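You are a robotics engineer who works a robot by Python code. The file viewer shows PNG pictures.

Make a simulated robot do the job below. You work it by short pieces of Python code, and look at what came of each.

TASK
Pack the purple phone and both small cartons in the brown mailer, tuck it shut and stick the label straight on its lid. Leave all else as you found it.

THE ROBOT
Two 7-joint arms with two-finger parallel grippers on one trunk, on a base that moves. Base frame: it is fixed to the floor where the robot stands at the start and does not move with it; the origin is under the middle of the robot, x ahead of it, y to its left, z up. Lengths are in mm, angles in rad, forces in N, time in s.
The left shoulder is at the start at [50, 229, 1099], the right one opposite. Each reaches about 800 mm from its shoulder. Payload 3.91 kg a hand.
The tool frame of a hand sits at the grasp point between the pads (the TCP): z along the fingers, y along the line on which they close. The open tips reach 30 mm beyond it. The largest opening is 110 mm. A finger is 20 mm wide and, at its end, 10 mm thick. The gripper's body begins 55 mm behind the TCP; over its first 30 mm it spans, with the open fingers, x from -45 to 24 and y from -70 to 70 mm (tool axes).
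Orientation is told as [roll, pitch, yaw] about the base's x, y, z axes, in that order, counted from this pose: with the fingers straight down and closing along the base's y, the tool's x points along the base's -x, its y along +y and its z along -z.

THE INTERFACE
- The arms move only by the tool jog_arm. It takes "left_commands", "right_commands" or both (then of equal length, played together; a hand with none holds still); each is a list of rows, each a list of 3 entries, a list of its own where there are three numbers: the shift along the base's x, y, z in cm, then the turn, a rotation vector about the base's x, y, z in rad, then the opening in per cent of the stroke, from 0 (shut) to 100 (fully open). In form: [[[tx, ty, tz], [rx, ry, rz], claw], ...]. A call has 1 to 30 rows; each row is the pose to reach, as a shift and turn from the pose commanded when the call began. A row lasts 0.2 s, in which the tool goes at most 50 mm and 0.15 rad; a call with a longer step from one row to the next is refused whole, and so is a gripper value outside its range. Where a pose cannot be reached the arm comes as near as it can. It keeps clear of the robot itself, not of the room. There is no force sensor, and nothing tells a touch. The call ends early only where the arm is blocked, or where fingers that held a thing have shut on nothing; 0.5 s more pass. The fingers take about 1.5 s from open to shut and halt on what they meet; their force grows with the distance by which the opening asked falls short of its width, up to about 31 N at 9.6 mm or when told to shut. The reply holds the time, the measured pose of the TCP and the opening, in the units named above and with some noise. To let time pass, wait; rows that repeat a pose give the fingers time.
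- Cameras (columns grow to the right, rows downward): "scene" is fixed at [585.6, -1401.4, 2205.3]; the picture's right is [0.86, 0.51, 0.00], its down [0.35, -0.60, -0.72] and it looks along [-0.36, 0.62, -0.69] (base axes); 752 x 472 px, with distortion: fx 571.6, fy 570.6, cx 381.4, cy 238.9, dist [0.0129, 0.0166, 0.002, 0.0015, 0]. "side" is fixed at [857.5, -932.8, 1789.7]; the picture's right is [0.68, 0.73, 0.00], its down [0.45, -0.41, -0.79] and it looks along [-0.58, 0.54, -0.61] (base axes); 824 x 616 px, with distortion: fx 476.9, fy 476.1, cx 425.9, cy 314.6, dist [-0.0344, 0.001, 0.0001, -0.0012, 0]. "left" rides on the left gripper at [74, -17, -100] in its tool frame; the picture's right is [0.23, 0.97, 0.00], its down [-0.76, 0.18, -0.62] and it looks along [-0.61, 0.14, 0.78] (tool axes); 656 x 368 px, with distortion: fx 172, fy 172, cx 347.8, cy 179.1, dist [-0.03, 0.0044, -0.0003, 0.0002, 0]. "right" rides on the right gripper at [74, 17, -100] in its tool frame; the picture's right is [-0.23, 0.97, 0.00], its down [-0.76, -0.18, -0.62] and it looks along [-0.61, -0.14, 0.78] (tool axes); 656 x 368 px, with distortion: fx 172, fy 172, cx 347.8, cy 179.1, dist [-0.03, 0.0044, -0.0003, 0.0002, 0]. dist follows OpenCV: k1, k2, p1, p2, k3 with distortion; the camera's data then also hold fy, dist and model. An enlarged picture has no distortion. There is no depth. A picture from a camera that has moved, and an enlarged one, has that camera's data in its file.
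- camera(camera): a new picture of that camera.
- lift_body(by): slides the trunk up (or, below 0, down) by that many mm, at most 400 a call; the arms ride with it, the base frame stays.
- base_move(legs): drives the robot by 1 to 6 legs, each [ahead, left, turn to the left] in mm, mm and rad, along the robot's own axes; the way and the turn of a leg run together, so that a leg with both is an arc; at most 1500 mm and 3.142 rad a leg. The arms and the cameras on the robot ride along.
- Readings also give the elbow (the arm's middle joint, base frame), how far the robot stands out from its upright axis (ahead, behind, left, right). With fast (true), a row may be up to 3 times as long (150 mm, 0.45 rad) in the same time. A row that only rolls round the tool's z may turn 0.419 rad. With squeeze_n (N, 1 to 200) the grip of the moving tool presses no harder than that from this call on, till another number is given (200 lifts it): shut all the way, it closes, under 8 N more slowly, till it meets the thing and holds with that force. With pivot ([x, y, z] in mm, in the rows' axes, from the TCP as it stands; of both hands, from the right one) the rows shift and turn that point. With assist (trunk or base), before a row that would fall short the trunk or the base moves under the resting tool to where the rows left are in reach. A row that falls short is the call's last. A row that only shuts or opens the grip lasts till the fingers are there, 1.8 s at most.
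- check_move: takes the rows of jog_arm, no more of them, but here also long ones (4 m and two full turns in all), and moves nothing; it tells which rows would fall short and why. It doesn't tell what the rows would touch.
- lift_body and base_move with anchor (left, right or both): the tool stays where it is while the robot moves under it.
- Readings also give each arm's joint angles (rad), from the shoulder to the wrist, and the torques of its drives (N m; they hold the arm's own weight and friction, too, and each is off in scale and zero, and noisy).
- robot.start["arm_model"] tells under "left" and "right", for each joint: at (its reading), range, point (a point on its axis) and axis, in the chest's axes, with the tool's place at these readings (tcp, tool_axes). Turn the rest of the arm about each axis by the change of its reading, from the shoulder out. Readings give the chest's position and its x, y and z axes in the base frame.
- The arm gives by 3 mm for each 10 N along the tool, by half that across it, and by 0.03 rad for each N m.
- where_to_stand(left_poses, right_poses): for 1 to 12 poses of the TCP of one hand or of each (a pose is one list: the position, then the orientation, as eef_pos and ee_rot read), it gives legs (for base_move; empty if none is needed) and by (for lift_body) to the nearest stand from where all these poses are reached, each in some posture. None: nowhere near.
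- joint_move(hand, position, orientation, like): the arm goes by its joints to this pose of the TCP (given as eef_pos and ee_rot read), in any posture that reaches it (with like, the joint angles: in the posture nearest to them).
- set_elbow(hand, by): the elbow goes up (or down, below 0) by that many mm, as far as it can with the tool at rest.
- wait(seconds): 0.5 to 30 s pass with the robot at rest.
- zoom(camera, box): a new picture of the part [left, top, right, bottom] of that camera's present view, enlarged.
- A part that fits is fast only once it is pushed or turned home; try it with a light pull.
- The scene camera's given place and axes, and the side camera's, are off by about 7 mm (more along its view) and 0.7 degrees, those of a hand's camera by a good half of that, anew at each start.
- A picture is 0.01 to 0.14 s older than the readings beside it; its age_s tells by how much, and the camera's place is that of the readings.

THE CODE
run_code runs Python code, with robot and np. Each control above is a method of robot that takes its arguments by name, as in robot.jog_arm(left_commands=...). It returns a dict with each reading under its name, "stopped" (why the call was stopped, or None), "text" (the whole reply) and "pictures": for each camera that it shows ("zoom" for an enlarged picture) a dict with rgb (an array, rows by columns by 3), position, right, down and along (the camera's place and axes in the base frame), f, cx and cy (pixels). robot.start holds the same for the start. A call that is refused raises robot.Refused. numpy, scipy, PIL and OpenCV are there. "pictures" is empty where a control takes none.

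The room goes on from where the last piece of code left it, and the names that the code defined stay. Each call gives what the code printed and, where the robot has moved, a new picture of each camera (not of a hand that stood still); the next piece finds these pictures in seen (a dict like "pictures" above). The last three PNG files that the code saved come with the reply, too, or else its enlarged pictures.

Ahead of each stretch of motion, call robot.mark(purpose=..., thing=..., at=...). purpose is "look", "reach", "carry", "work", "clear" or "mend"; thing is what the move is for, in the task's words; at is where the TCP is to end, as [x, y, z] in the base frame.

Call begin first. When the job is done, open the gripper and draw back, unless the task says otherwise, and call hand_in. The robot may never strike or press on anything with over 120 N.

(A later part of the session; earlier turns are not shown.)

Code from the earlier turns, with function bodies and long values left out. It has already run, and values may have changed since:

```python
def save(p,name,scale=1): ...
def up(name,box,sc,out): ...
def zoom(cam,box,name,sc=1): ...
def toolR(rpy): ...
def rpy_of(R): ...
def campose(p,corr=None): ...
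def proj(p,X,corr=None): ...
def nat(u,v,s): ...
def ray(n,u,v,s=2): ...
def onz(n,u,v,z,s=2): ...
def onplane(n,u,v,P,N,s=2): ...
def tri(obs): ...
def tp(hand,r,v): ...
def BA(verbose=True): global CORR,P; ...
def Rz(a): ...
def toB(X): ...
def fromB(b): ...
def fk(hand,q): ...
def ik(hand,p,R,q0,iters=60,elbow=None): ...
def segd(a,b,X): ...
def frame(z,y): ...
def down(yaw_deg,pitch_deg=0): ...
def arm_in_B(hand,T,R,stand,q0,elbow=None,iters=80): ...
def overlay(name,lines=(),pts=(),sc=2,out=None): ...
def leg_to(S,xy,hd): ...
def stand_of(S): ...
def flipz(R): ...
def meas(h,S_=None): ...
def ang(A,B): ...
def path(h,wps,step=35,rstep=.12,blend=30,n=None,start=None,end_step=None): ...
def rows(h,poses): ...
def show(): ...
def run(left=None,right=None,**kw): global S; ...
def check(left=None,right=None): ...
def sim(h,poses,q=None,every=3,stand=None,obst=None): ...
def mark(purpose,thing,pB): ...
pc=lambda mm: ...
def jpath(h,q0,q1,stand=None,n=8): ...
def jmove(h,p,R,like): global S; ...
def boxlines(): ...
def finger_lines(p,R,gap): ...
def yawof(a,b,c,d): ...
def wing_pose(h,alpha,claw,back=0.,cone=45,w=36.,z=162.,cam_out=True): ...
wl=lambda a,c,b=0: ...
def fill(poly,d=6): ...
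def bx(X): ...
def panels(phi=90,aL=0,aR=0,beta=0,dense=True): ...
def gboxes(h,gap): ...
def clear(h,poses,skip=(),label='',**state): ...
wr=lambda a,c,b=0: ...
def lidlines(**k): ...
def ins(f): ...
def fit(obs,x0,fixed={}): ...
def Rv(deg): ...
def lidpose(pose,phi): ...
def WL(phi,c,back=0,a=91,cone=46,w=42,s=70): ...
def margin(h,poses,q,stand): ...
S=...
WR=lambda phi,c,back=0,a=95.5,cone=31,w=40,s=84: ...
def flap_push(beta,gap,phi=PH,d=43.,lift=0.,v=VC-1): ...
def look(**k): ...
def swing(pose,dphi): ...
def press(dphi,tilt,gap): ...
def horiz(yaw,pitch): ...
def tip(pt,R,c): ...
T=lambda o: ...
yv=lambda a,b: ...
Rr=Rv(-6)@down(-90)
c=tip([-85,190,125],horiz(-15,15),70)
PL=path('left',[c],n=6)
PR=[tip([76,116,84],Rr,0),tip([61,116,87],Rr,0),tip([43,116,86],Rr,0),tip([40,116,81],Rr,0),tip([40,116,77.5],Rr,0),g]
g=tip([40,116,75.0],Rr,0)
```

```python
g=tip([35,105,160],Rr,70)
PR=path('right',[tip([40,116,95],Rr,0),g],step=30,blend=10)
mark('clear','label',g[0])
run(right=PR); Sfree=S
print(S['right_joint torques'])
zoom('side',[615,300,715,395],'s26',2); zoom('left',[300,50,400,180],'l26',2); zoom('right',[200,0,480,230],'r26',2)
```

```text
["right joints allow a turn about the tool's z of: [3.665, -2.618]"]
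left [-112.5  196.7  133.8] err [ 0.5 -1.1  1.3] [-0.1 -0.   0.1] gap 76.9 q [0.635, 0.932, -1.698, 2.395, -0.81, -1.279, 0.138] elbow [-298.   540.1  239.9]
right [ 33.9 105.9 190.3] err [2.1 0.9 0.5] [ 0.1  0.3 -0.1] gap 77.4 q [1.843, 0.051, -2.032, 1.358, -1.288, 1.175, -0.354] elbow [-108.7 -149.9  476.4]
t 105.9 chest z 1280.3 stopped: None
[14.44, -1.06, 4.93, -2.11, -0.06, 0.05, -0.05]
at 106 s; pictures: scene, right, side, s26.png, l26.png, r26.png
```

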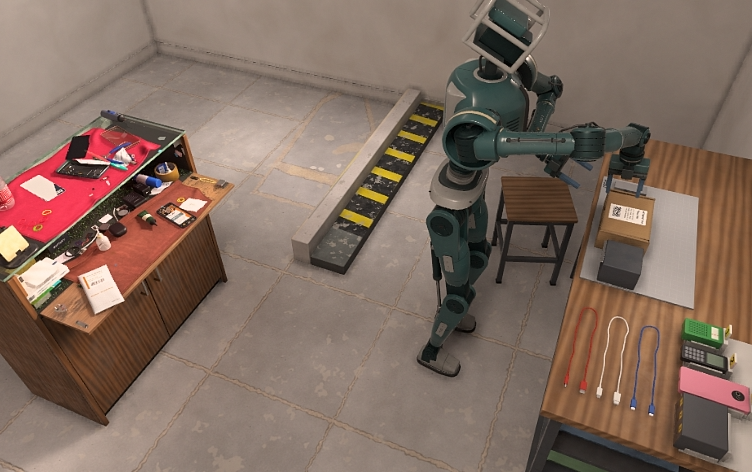

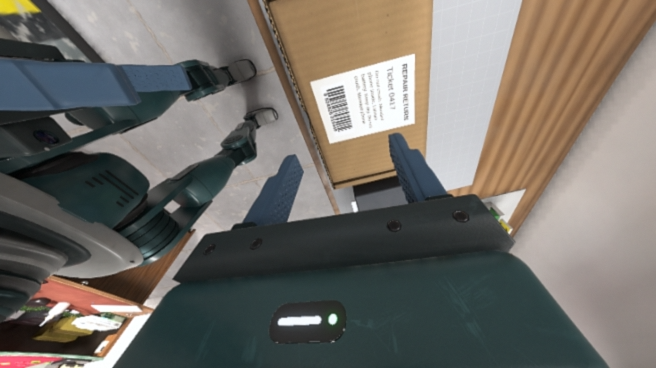

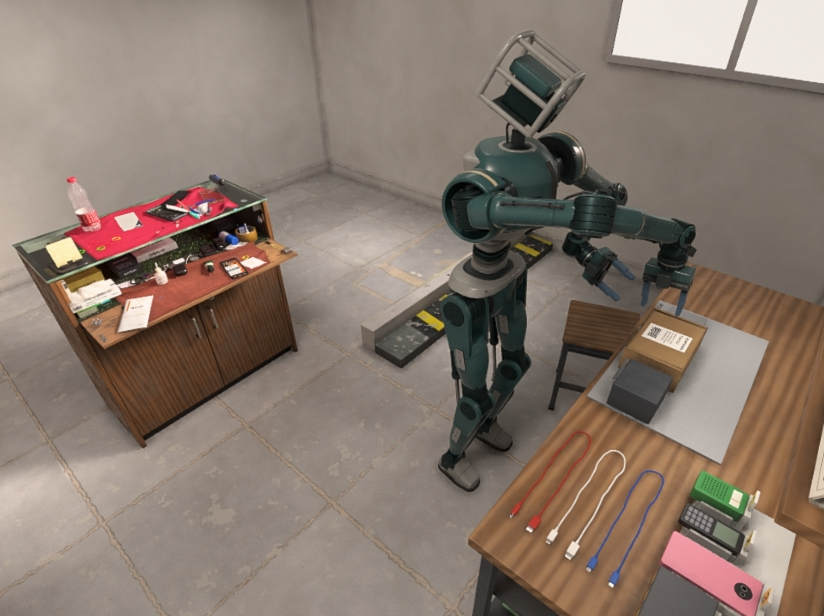

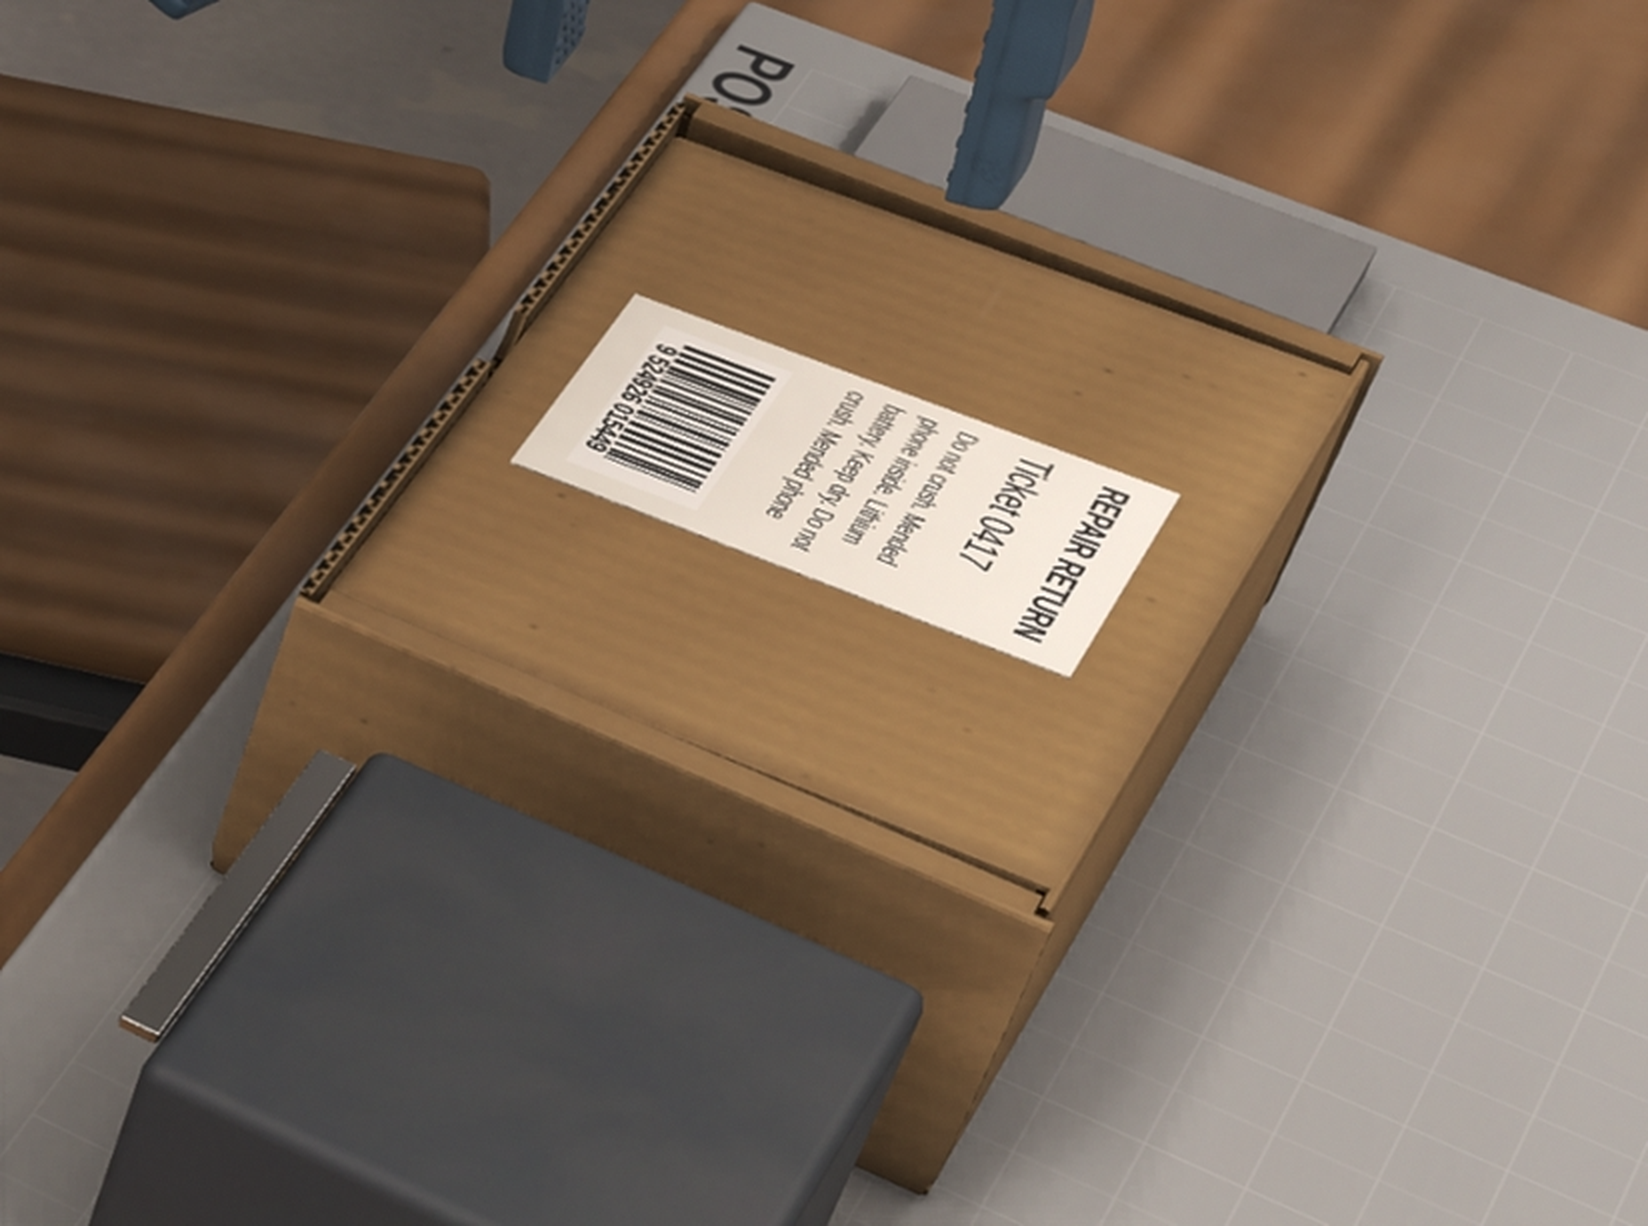

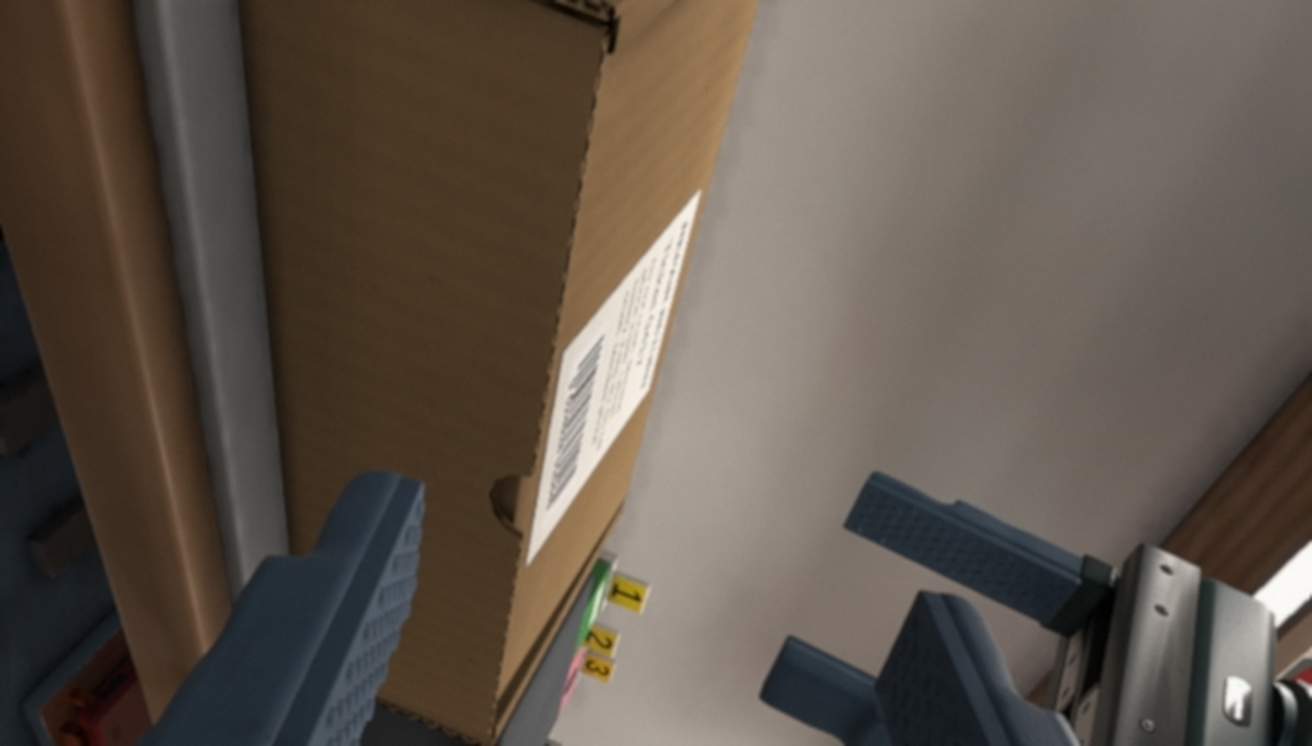

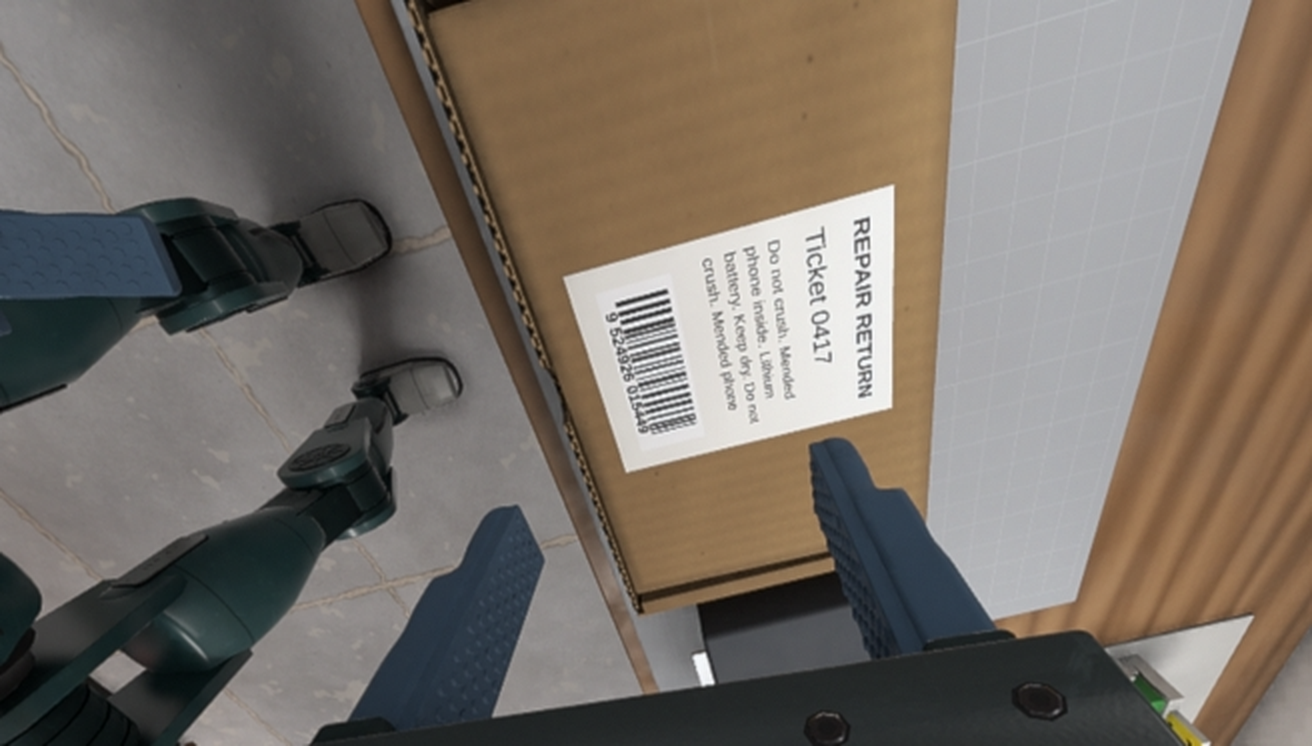

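```python
C={'nearL':((635,293),(564,276)),'nearR':((511,462),(626,472)),'farL':((1181,494),(894,184)),'farR':((1070,677),(892,408))}
Q={}
for k,(s_,r_) in C.items():
    Q[k]=T([('s26',*s_,2),('r26',*r_,2)]);print(k,Q[k])
print(T([('s26',681,137,2),('r26',429,13,2)]))
zoom('scene',[575,170,675,290],'c26',2); zoom('side',[520,270,824,616],'s27',2); zoom('right',[270,0,370,200],'r27',2)
```

```text
nearL [ 18.9 156.6  74. ]
nearR [19.  79.4 74.3]
farL [133.4 156.8  78.5]
farR [133.7  79.8  79. ]
[  5.5 225.4  71.9]
at 106 s; pictures: c26.png, s27.png, r27.png
```

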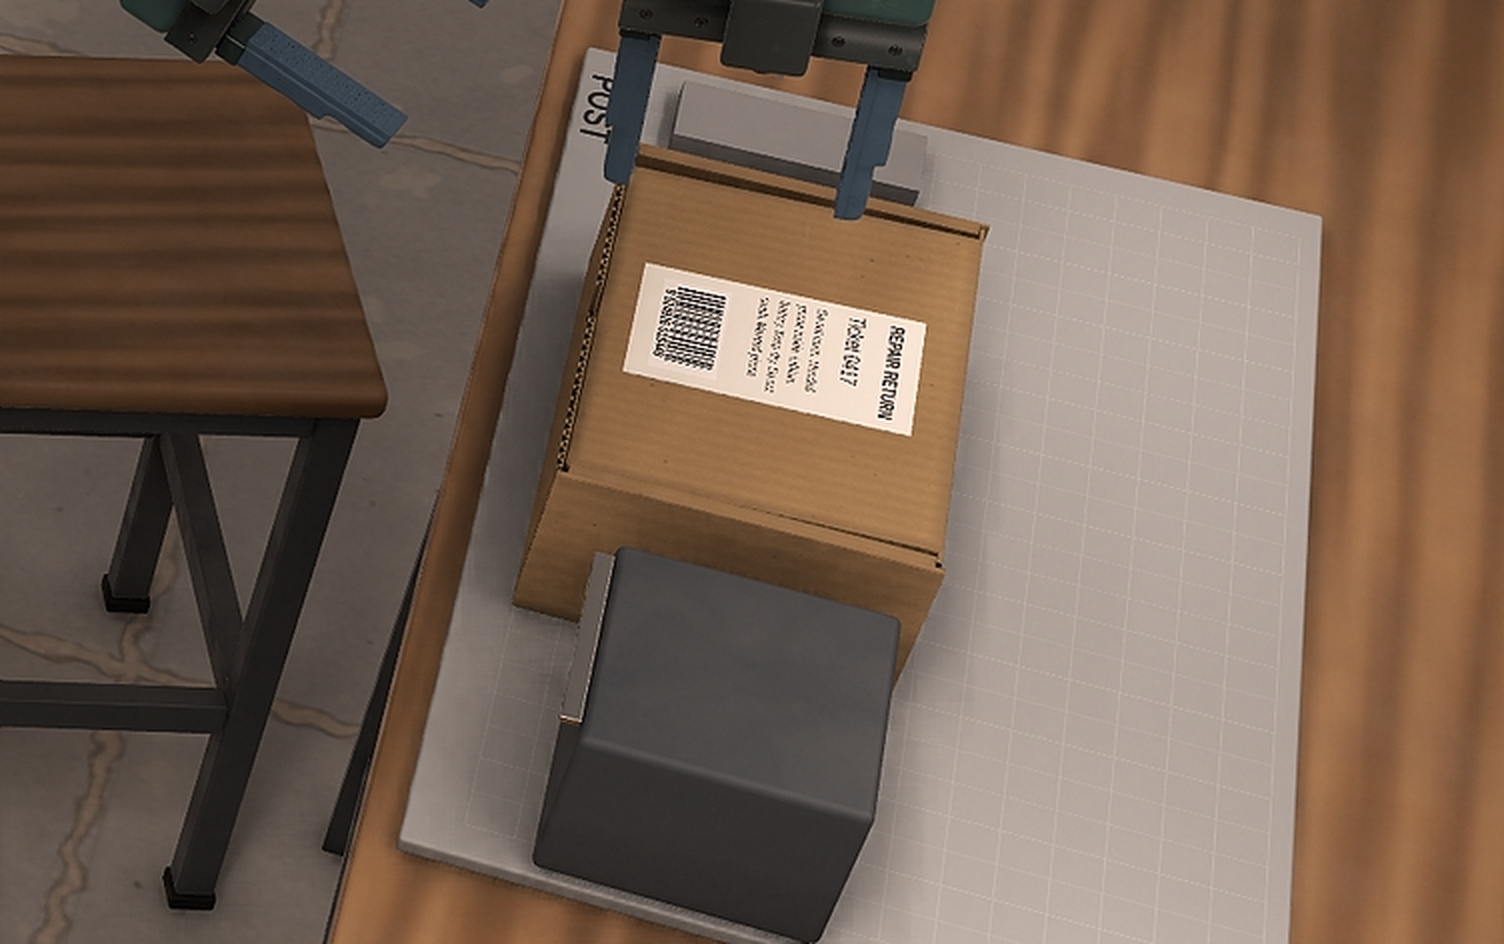

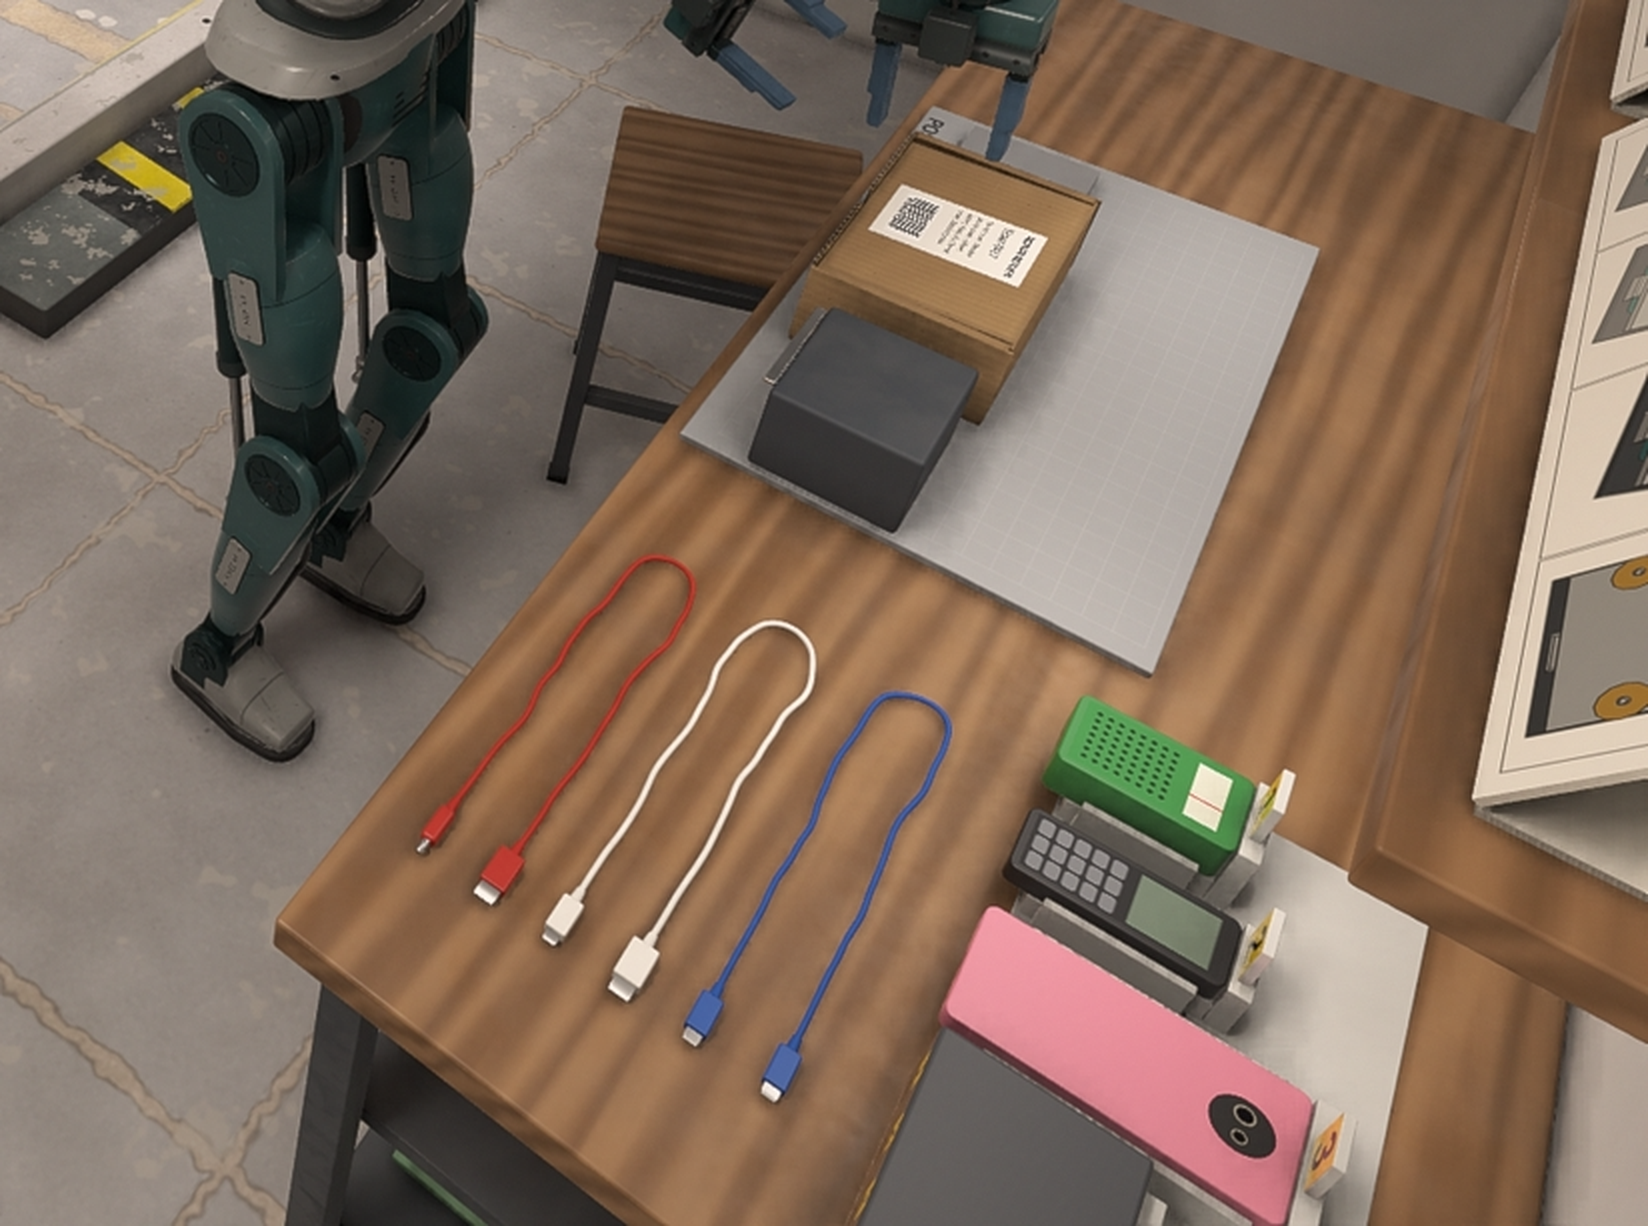

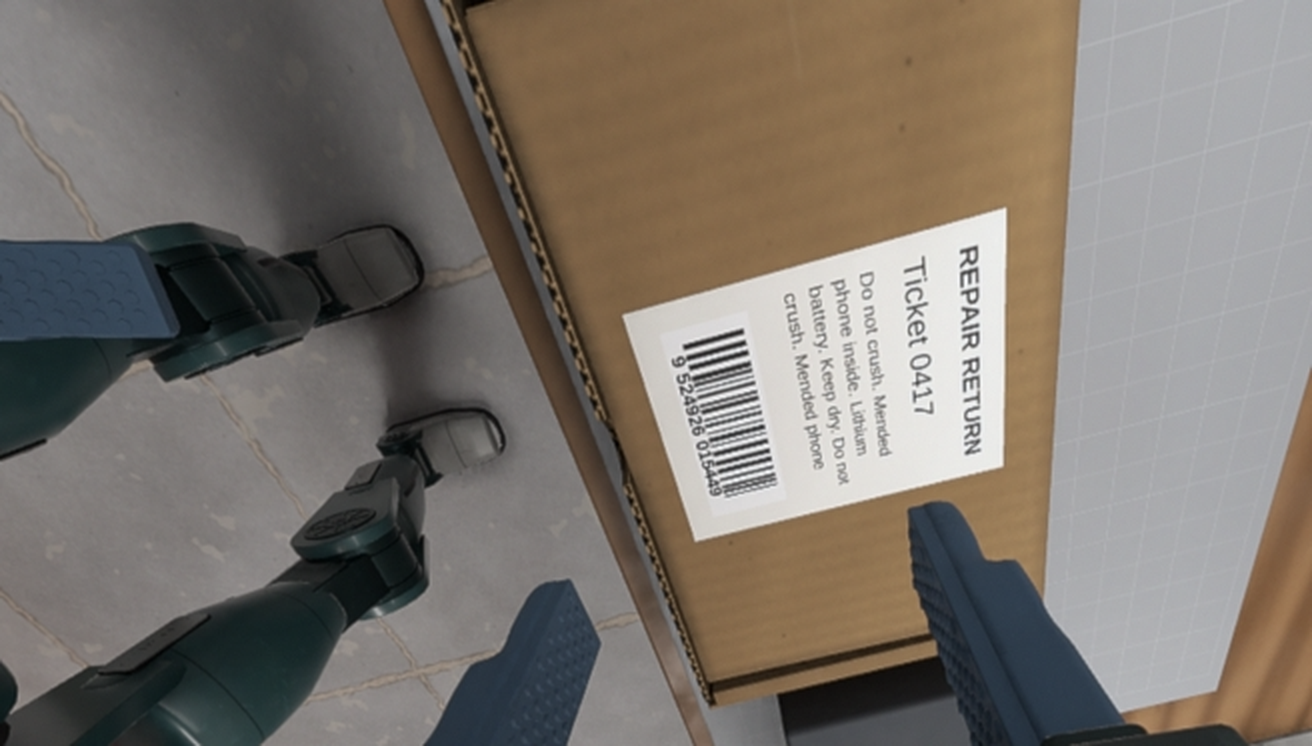

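```python
g=tip([-70,-30,190],Rv(-6)@down(-75),80)
PR=path('right',[g],step=35)
check(right=PR)
mark('clear','brown mailer',g[0])
run(right=PR)
zoom('side',[615,300,715,395],'s28',2)
```

```text
every row is in reach
["right joints allow a turn about the tool's z of: [3.665, -2.618]"]
left [-112.5  196.6  133.6] err [ 0.5 -1.2  1.1] [-0.1 -0.   0.1] gap 76.9 q [0.635, 0.93, -1.698, 2.393, -0.81, -1.279, 0.138] elbow [-301.4  541.3  235.4]
right [-72.  -31.3 219.9] err [ 1.2 -1.3  0.1] [ 0.  -0.2  0. ] gap 87.5 q [2.073, 0.539, -2.107, 2.084, -1.417, 1.133, -0.407] elbow [-162.6 -299.2  524.5]
t 107.7 chest z 1280.6 stopped: None
at 108 s; pictures: scene, right, side, s28.png
```

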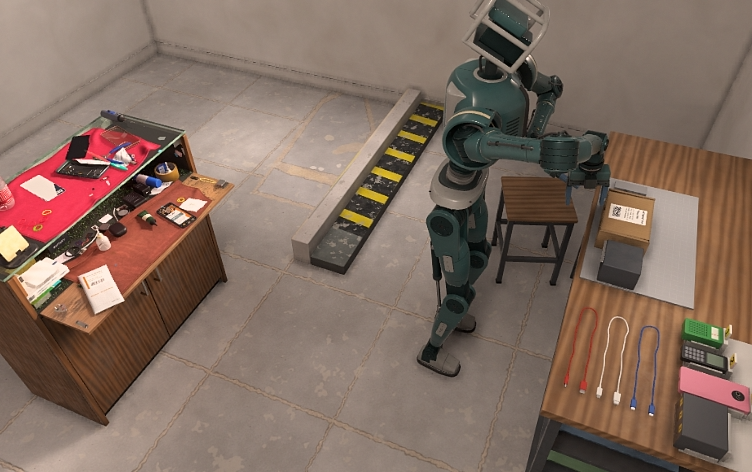

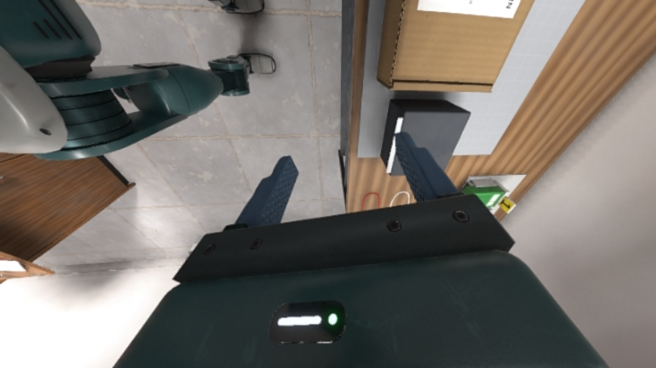

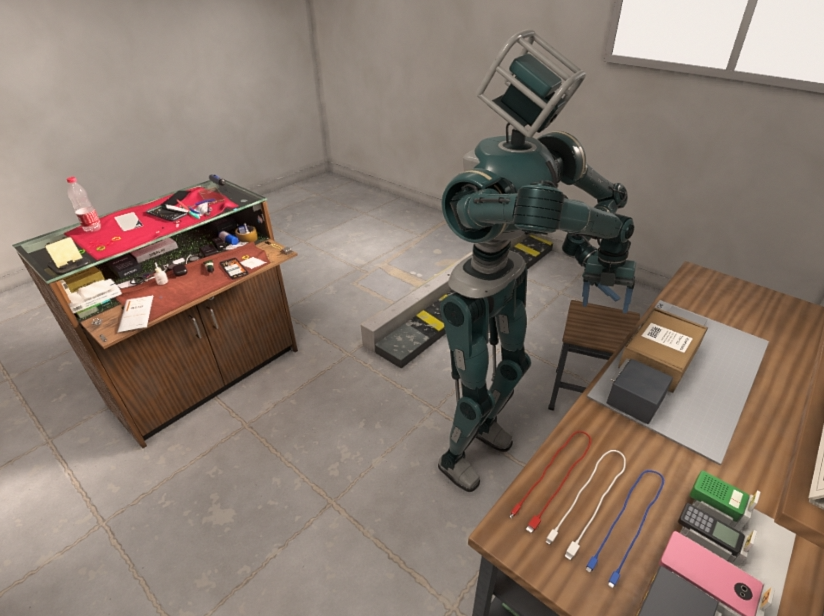

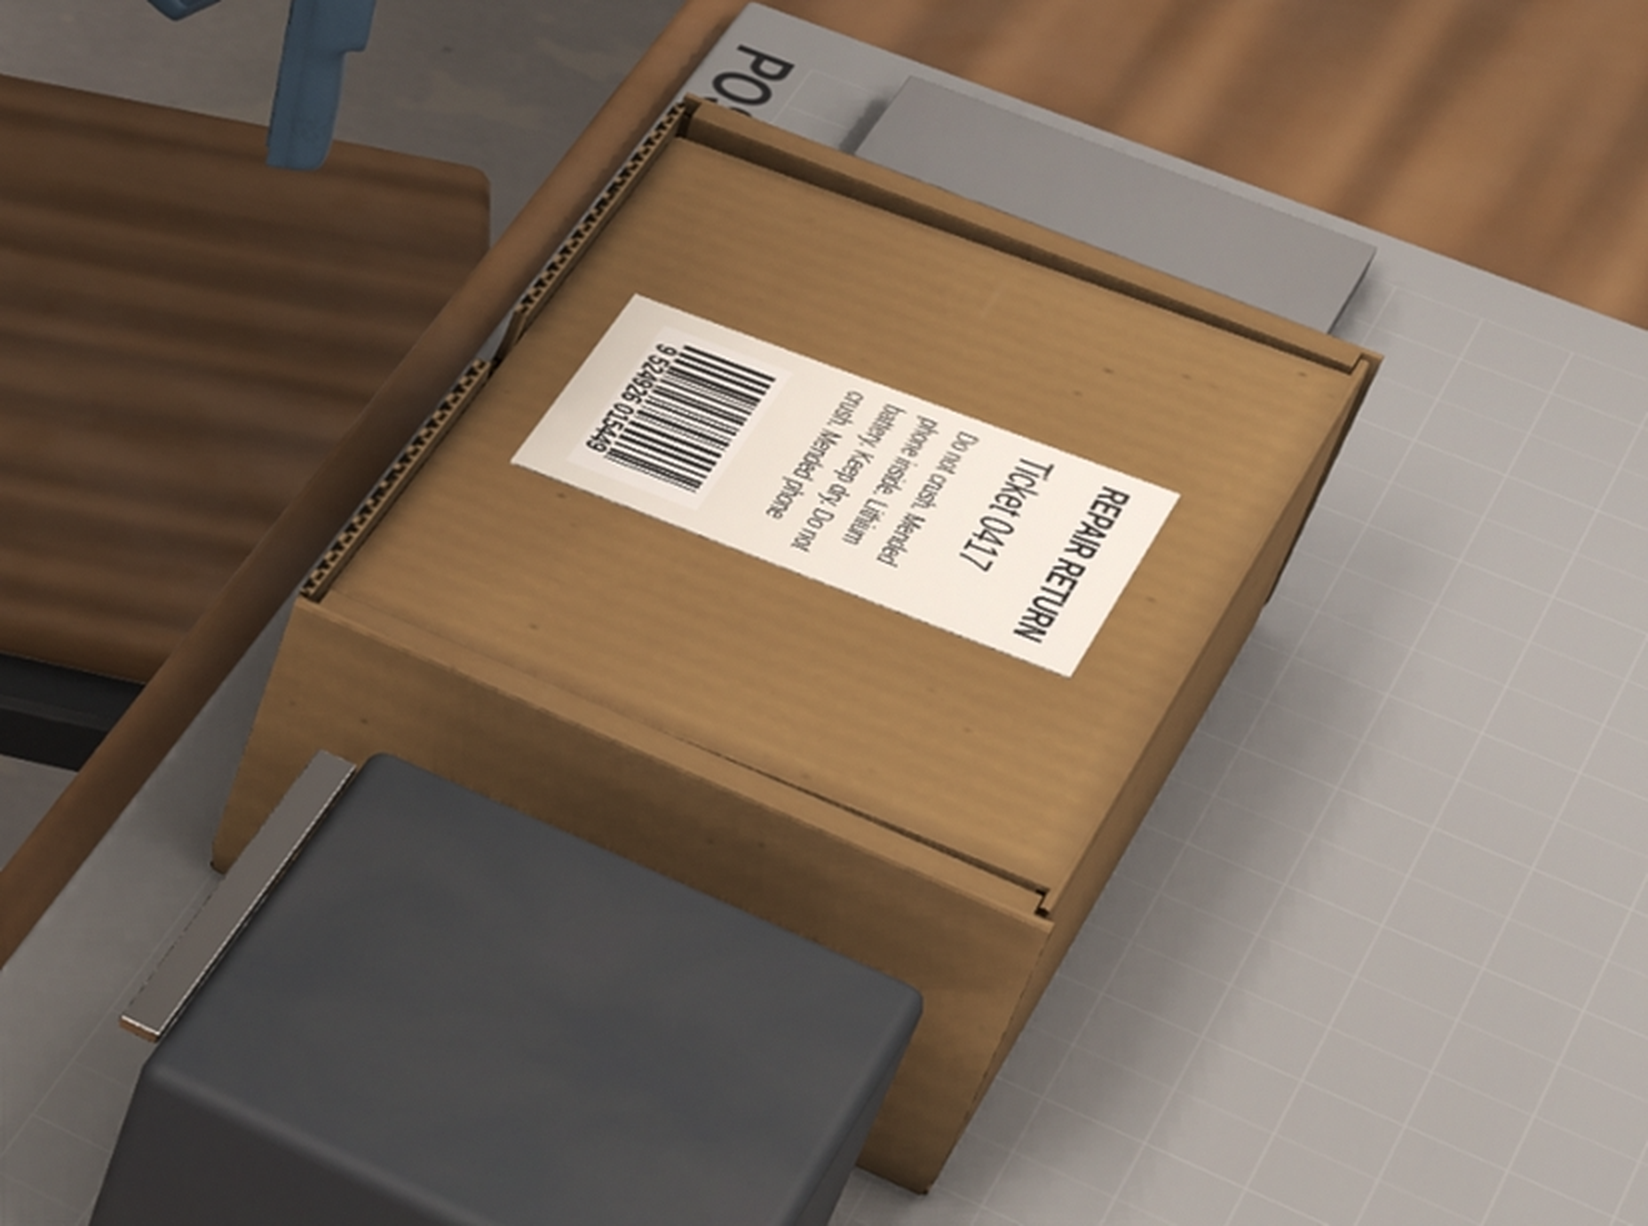

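Request:
hand_in()

```text
Handed in.
```

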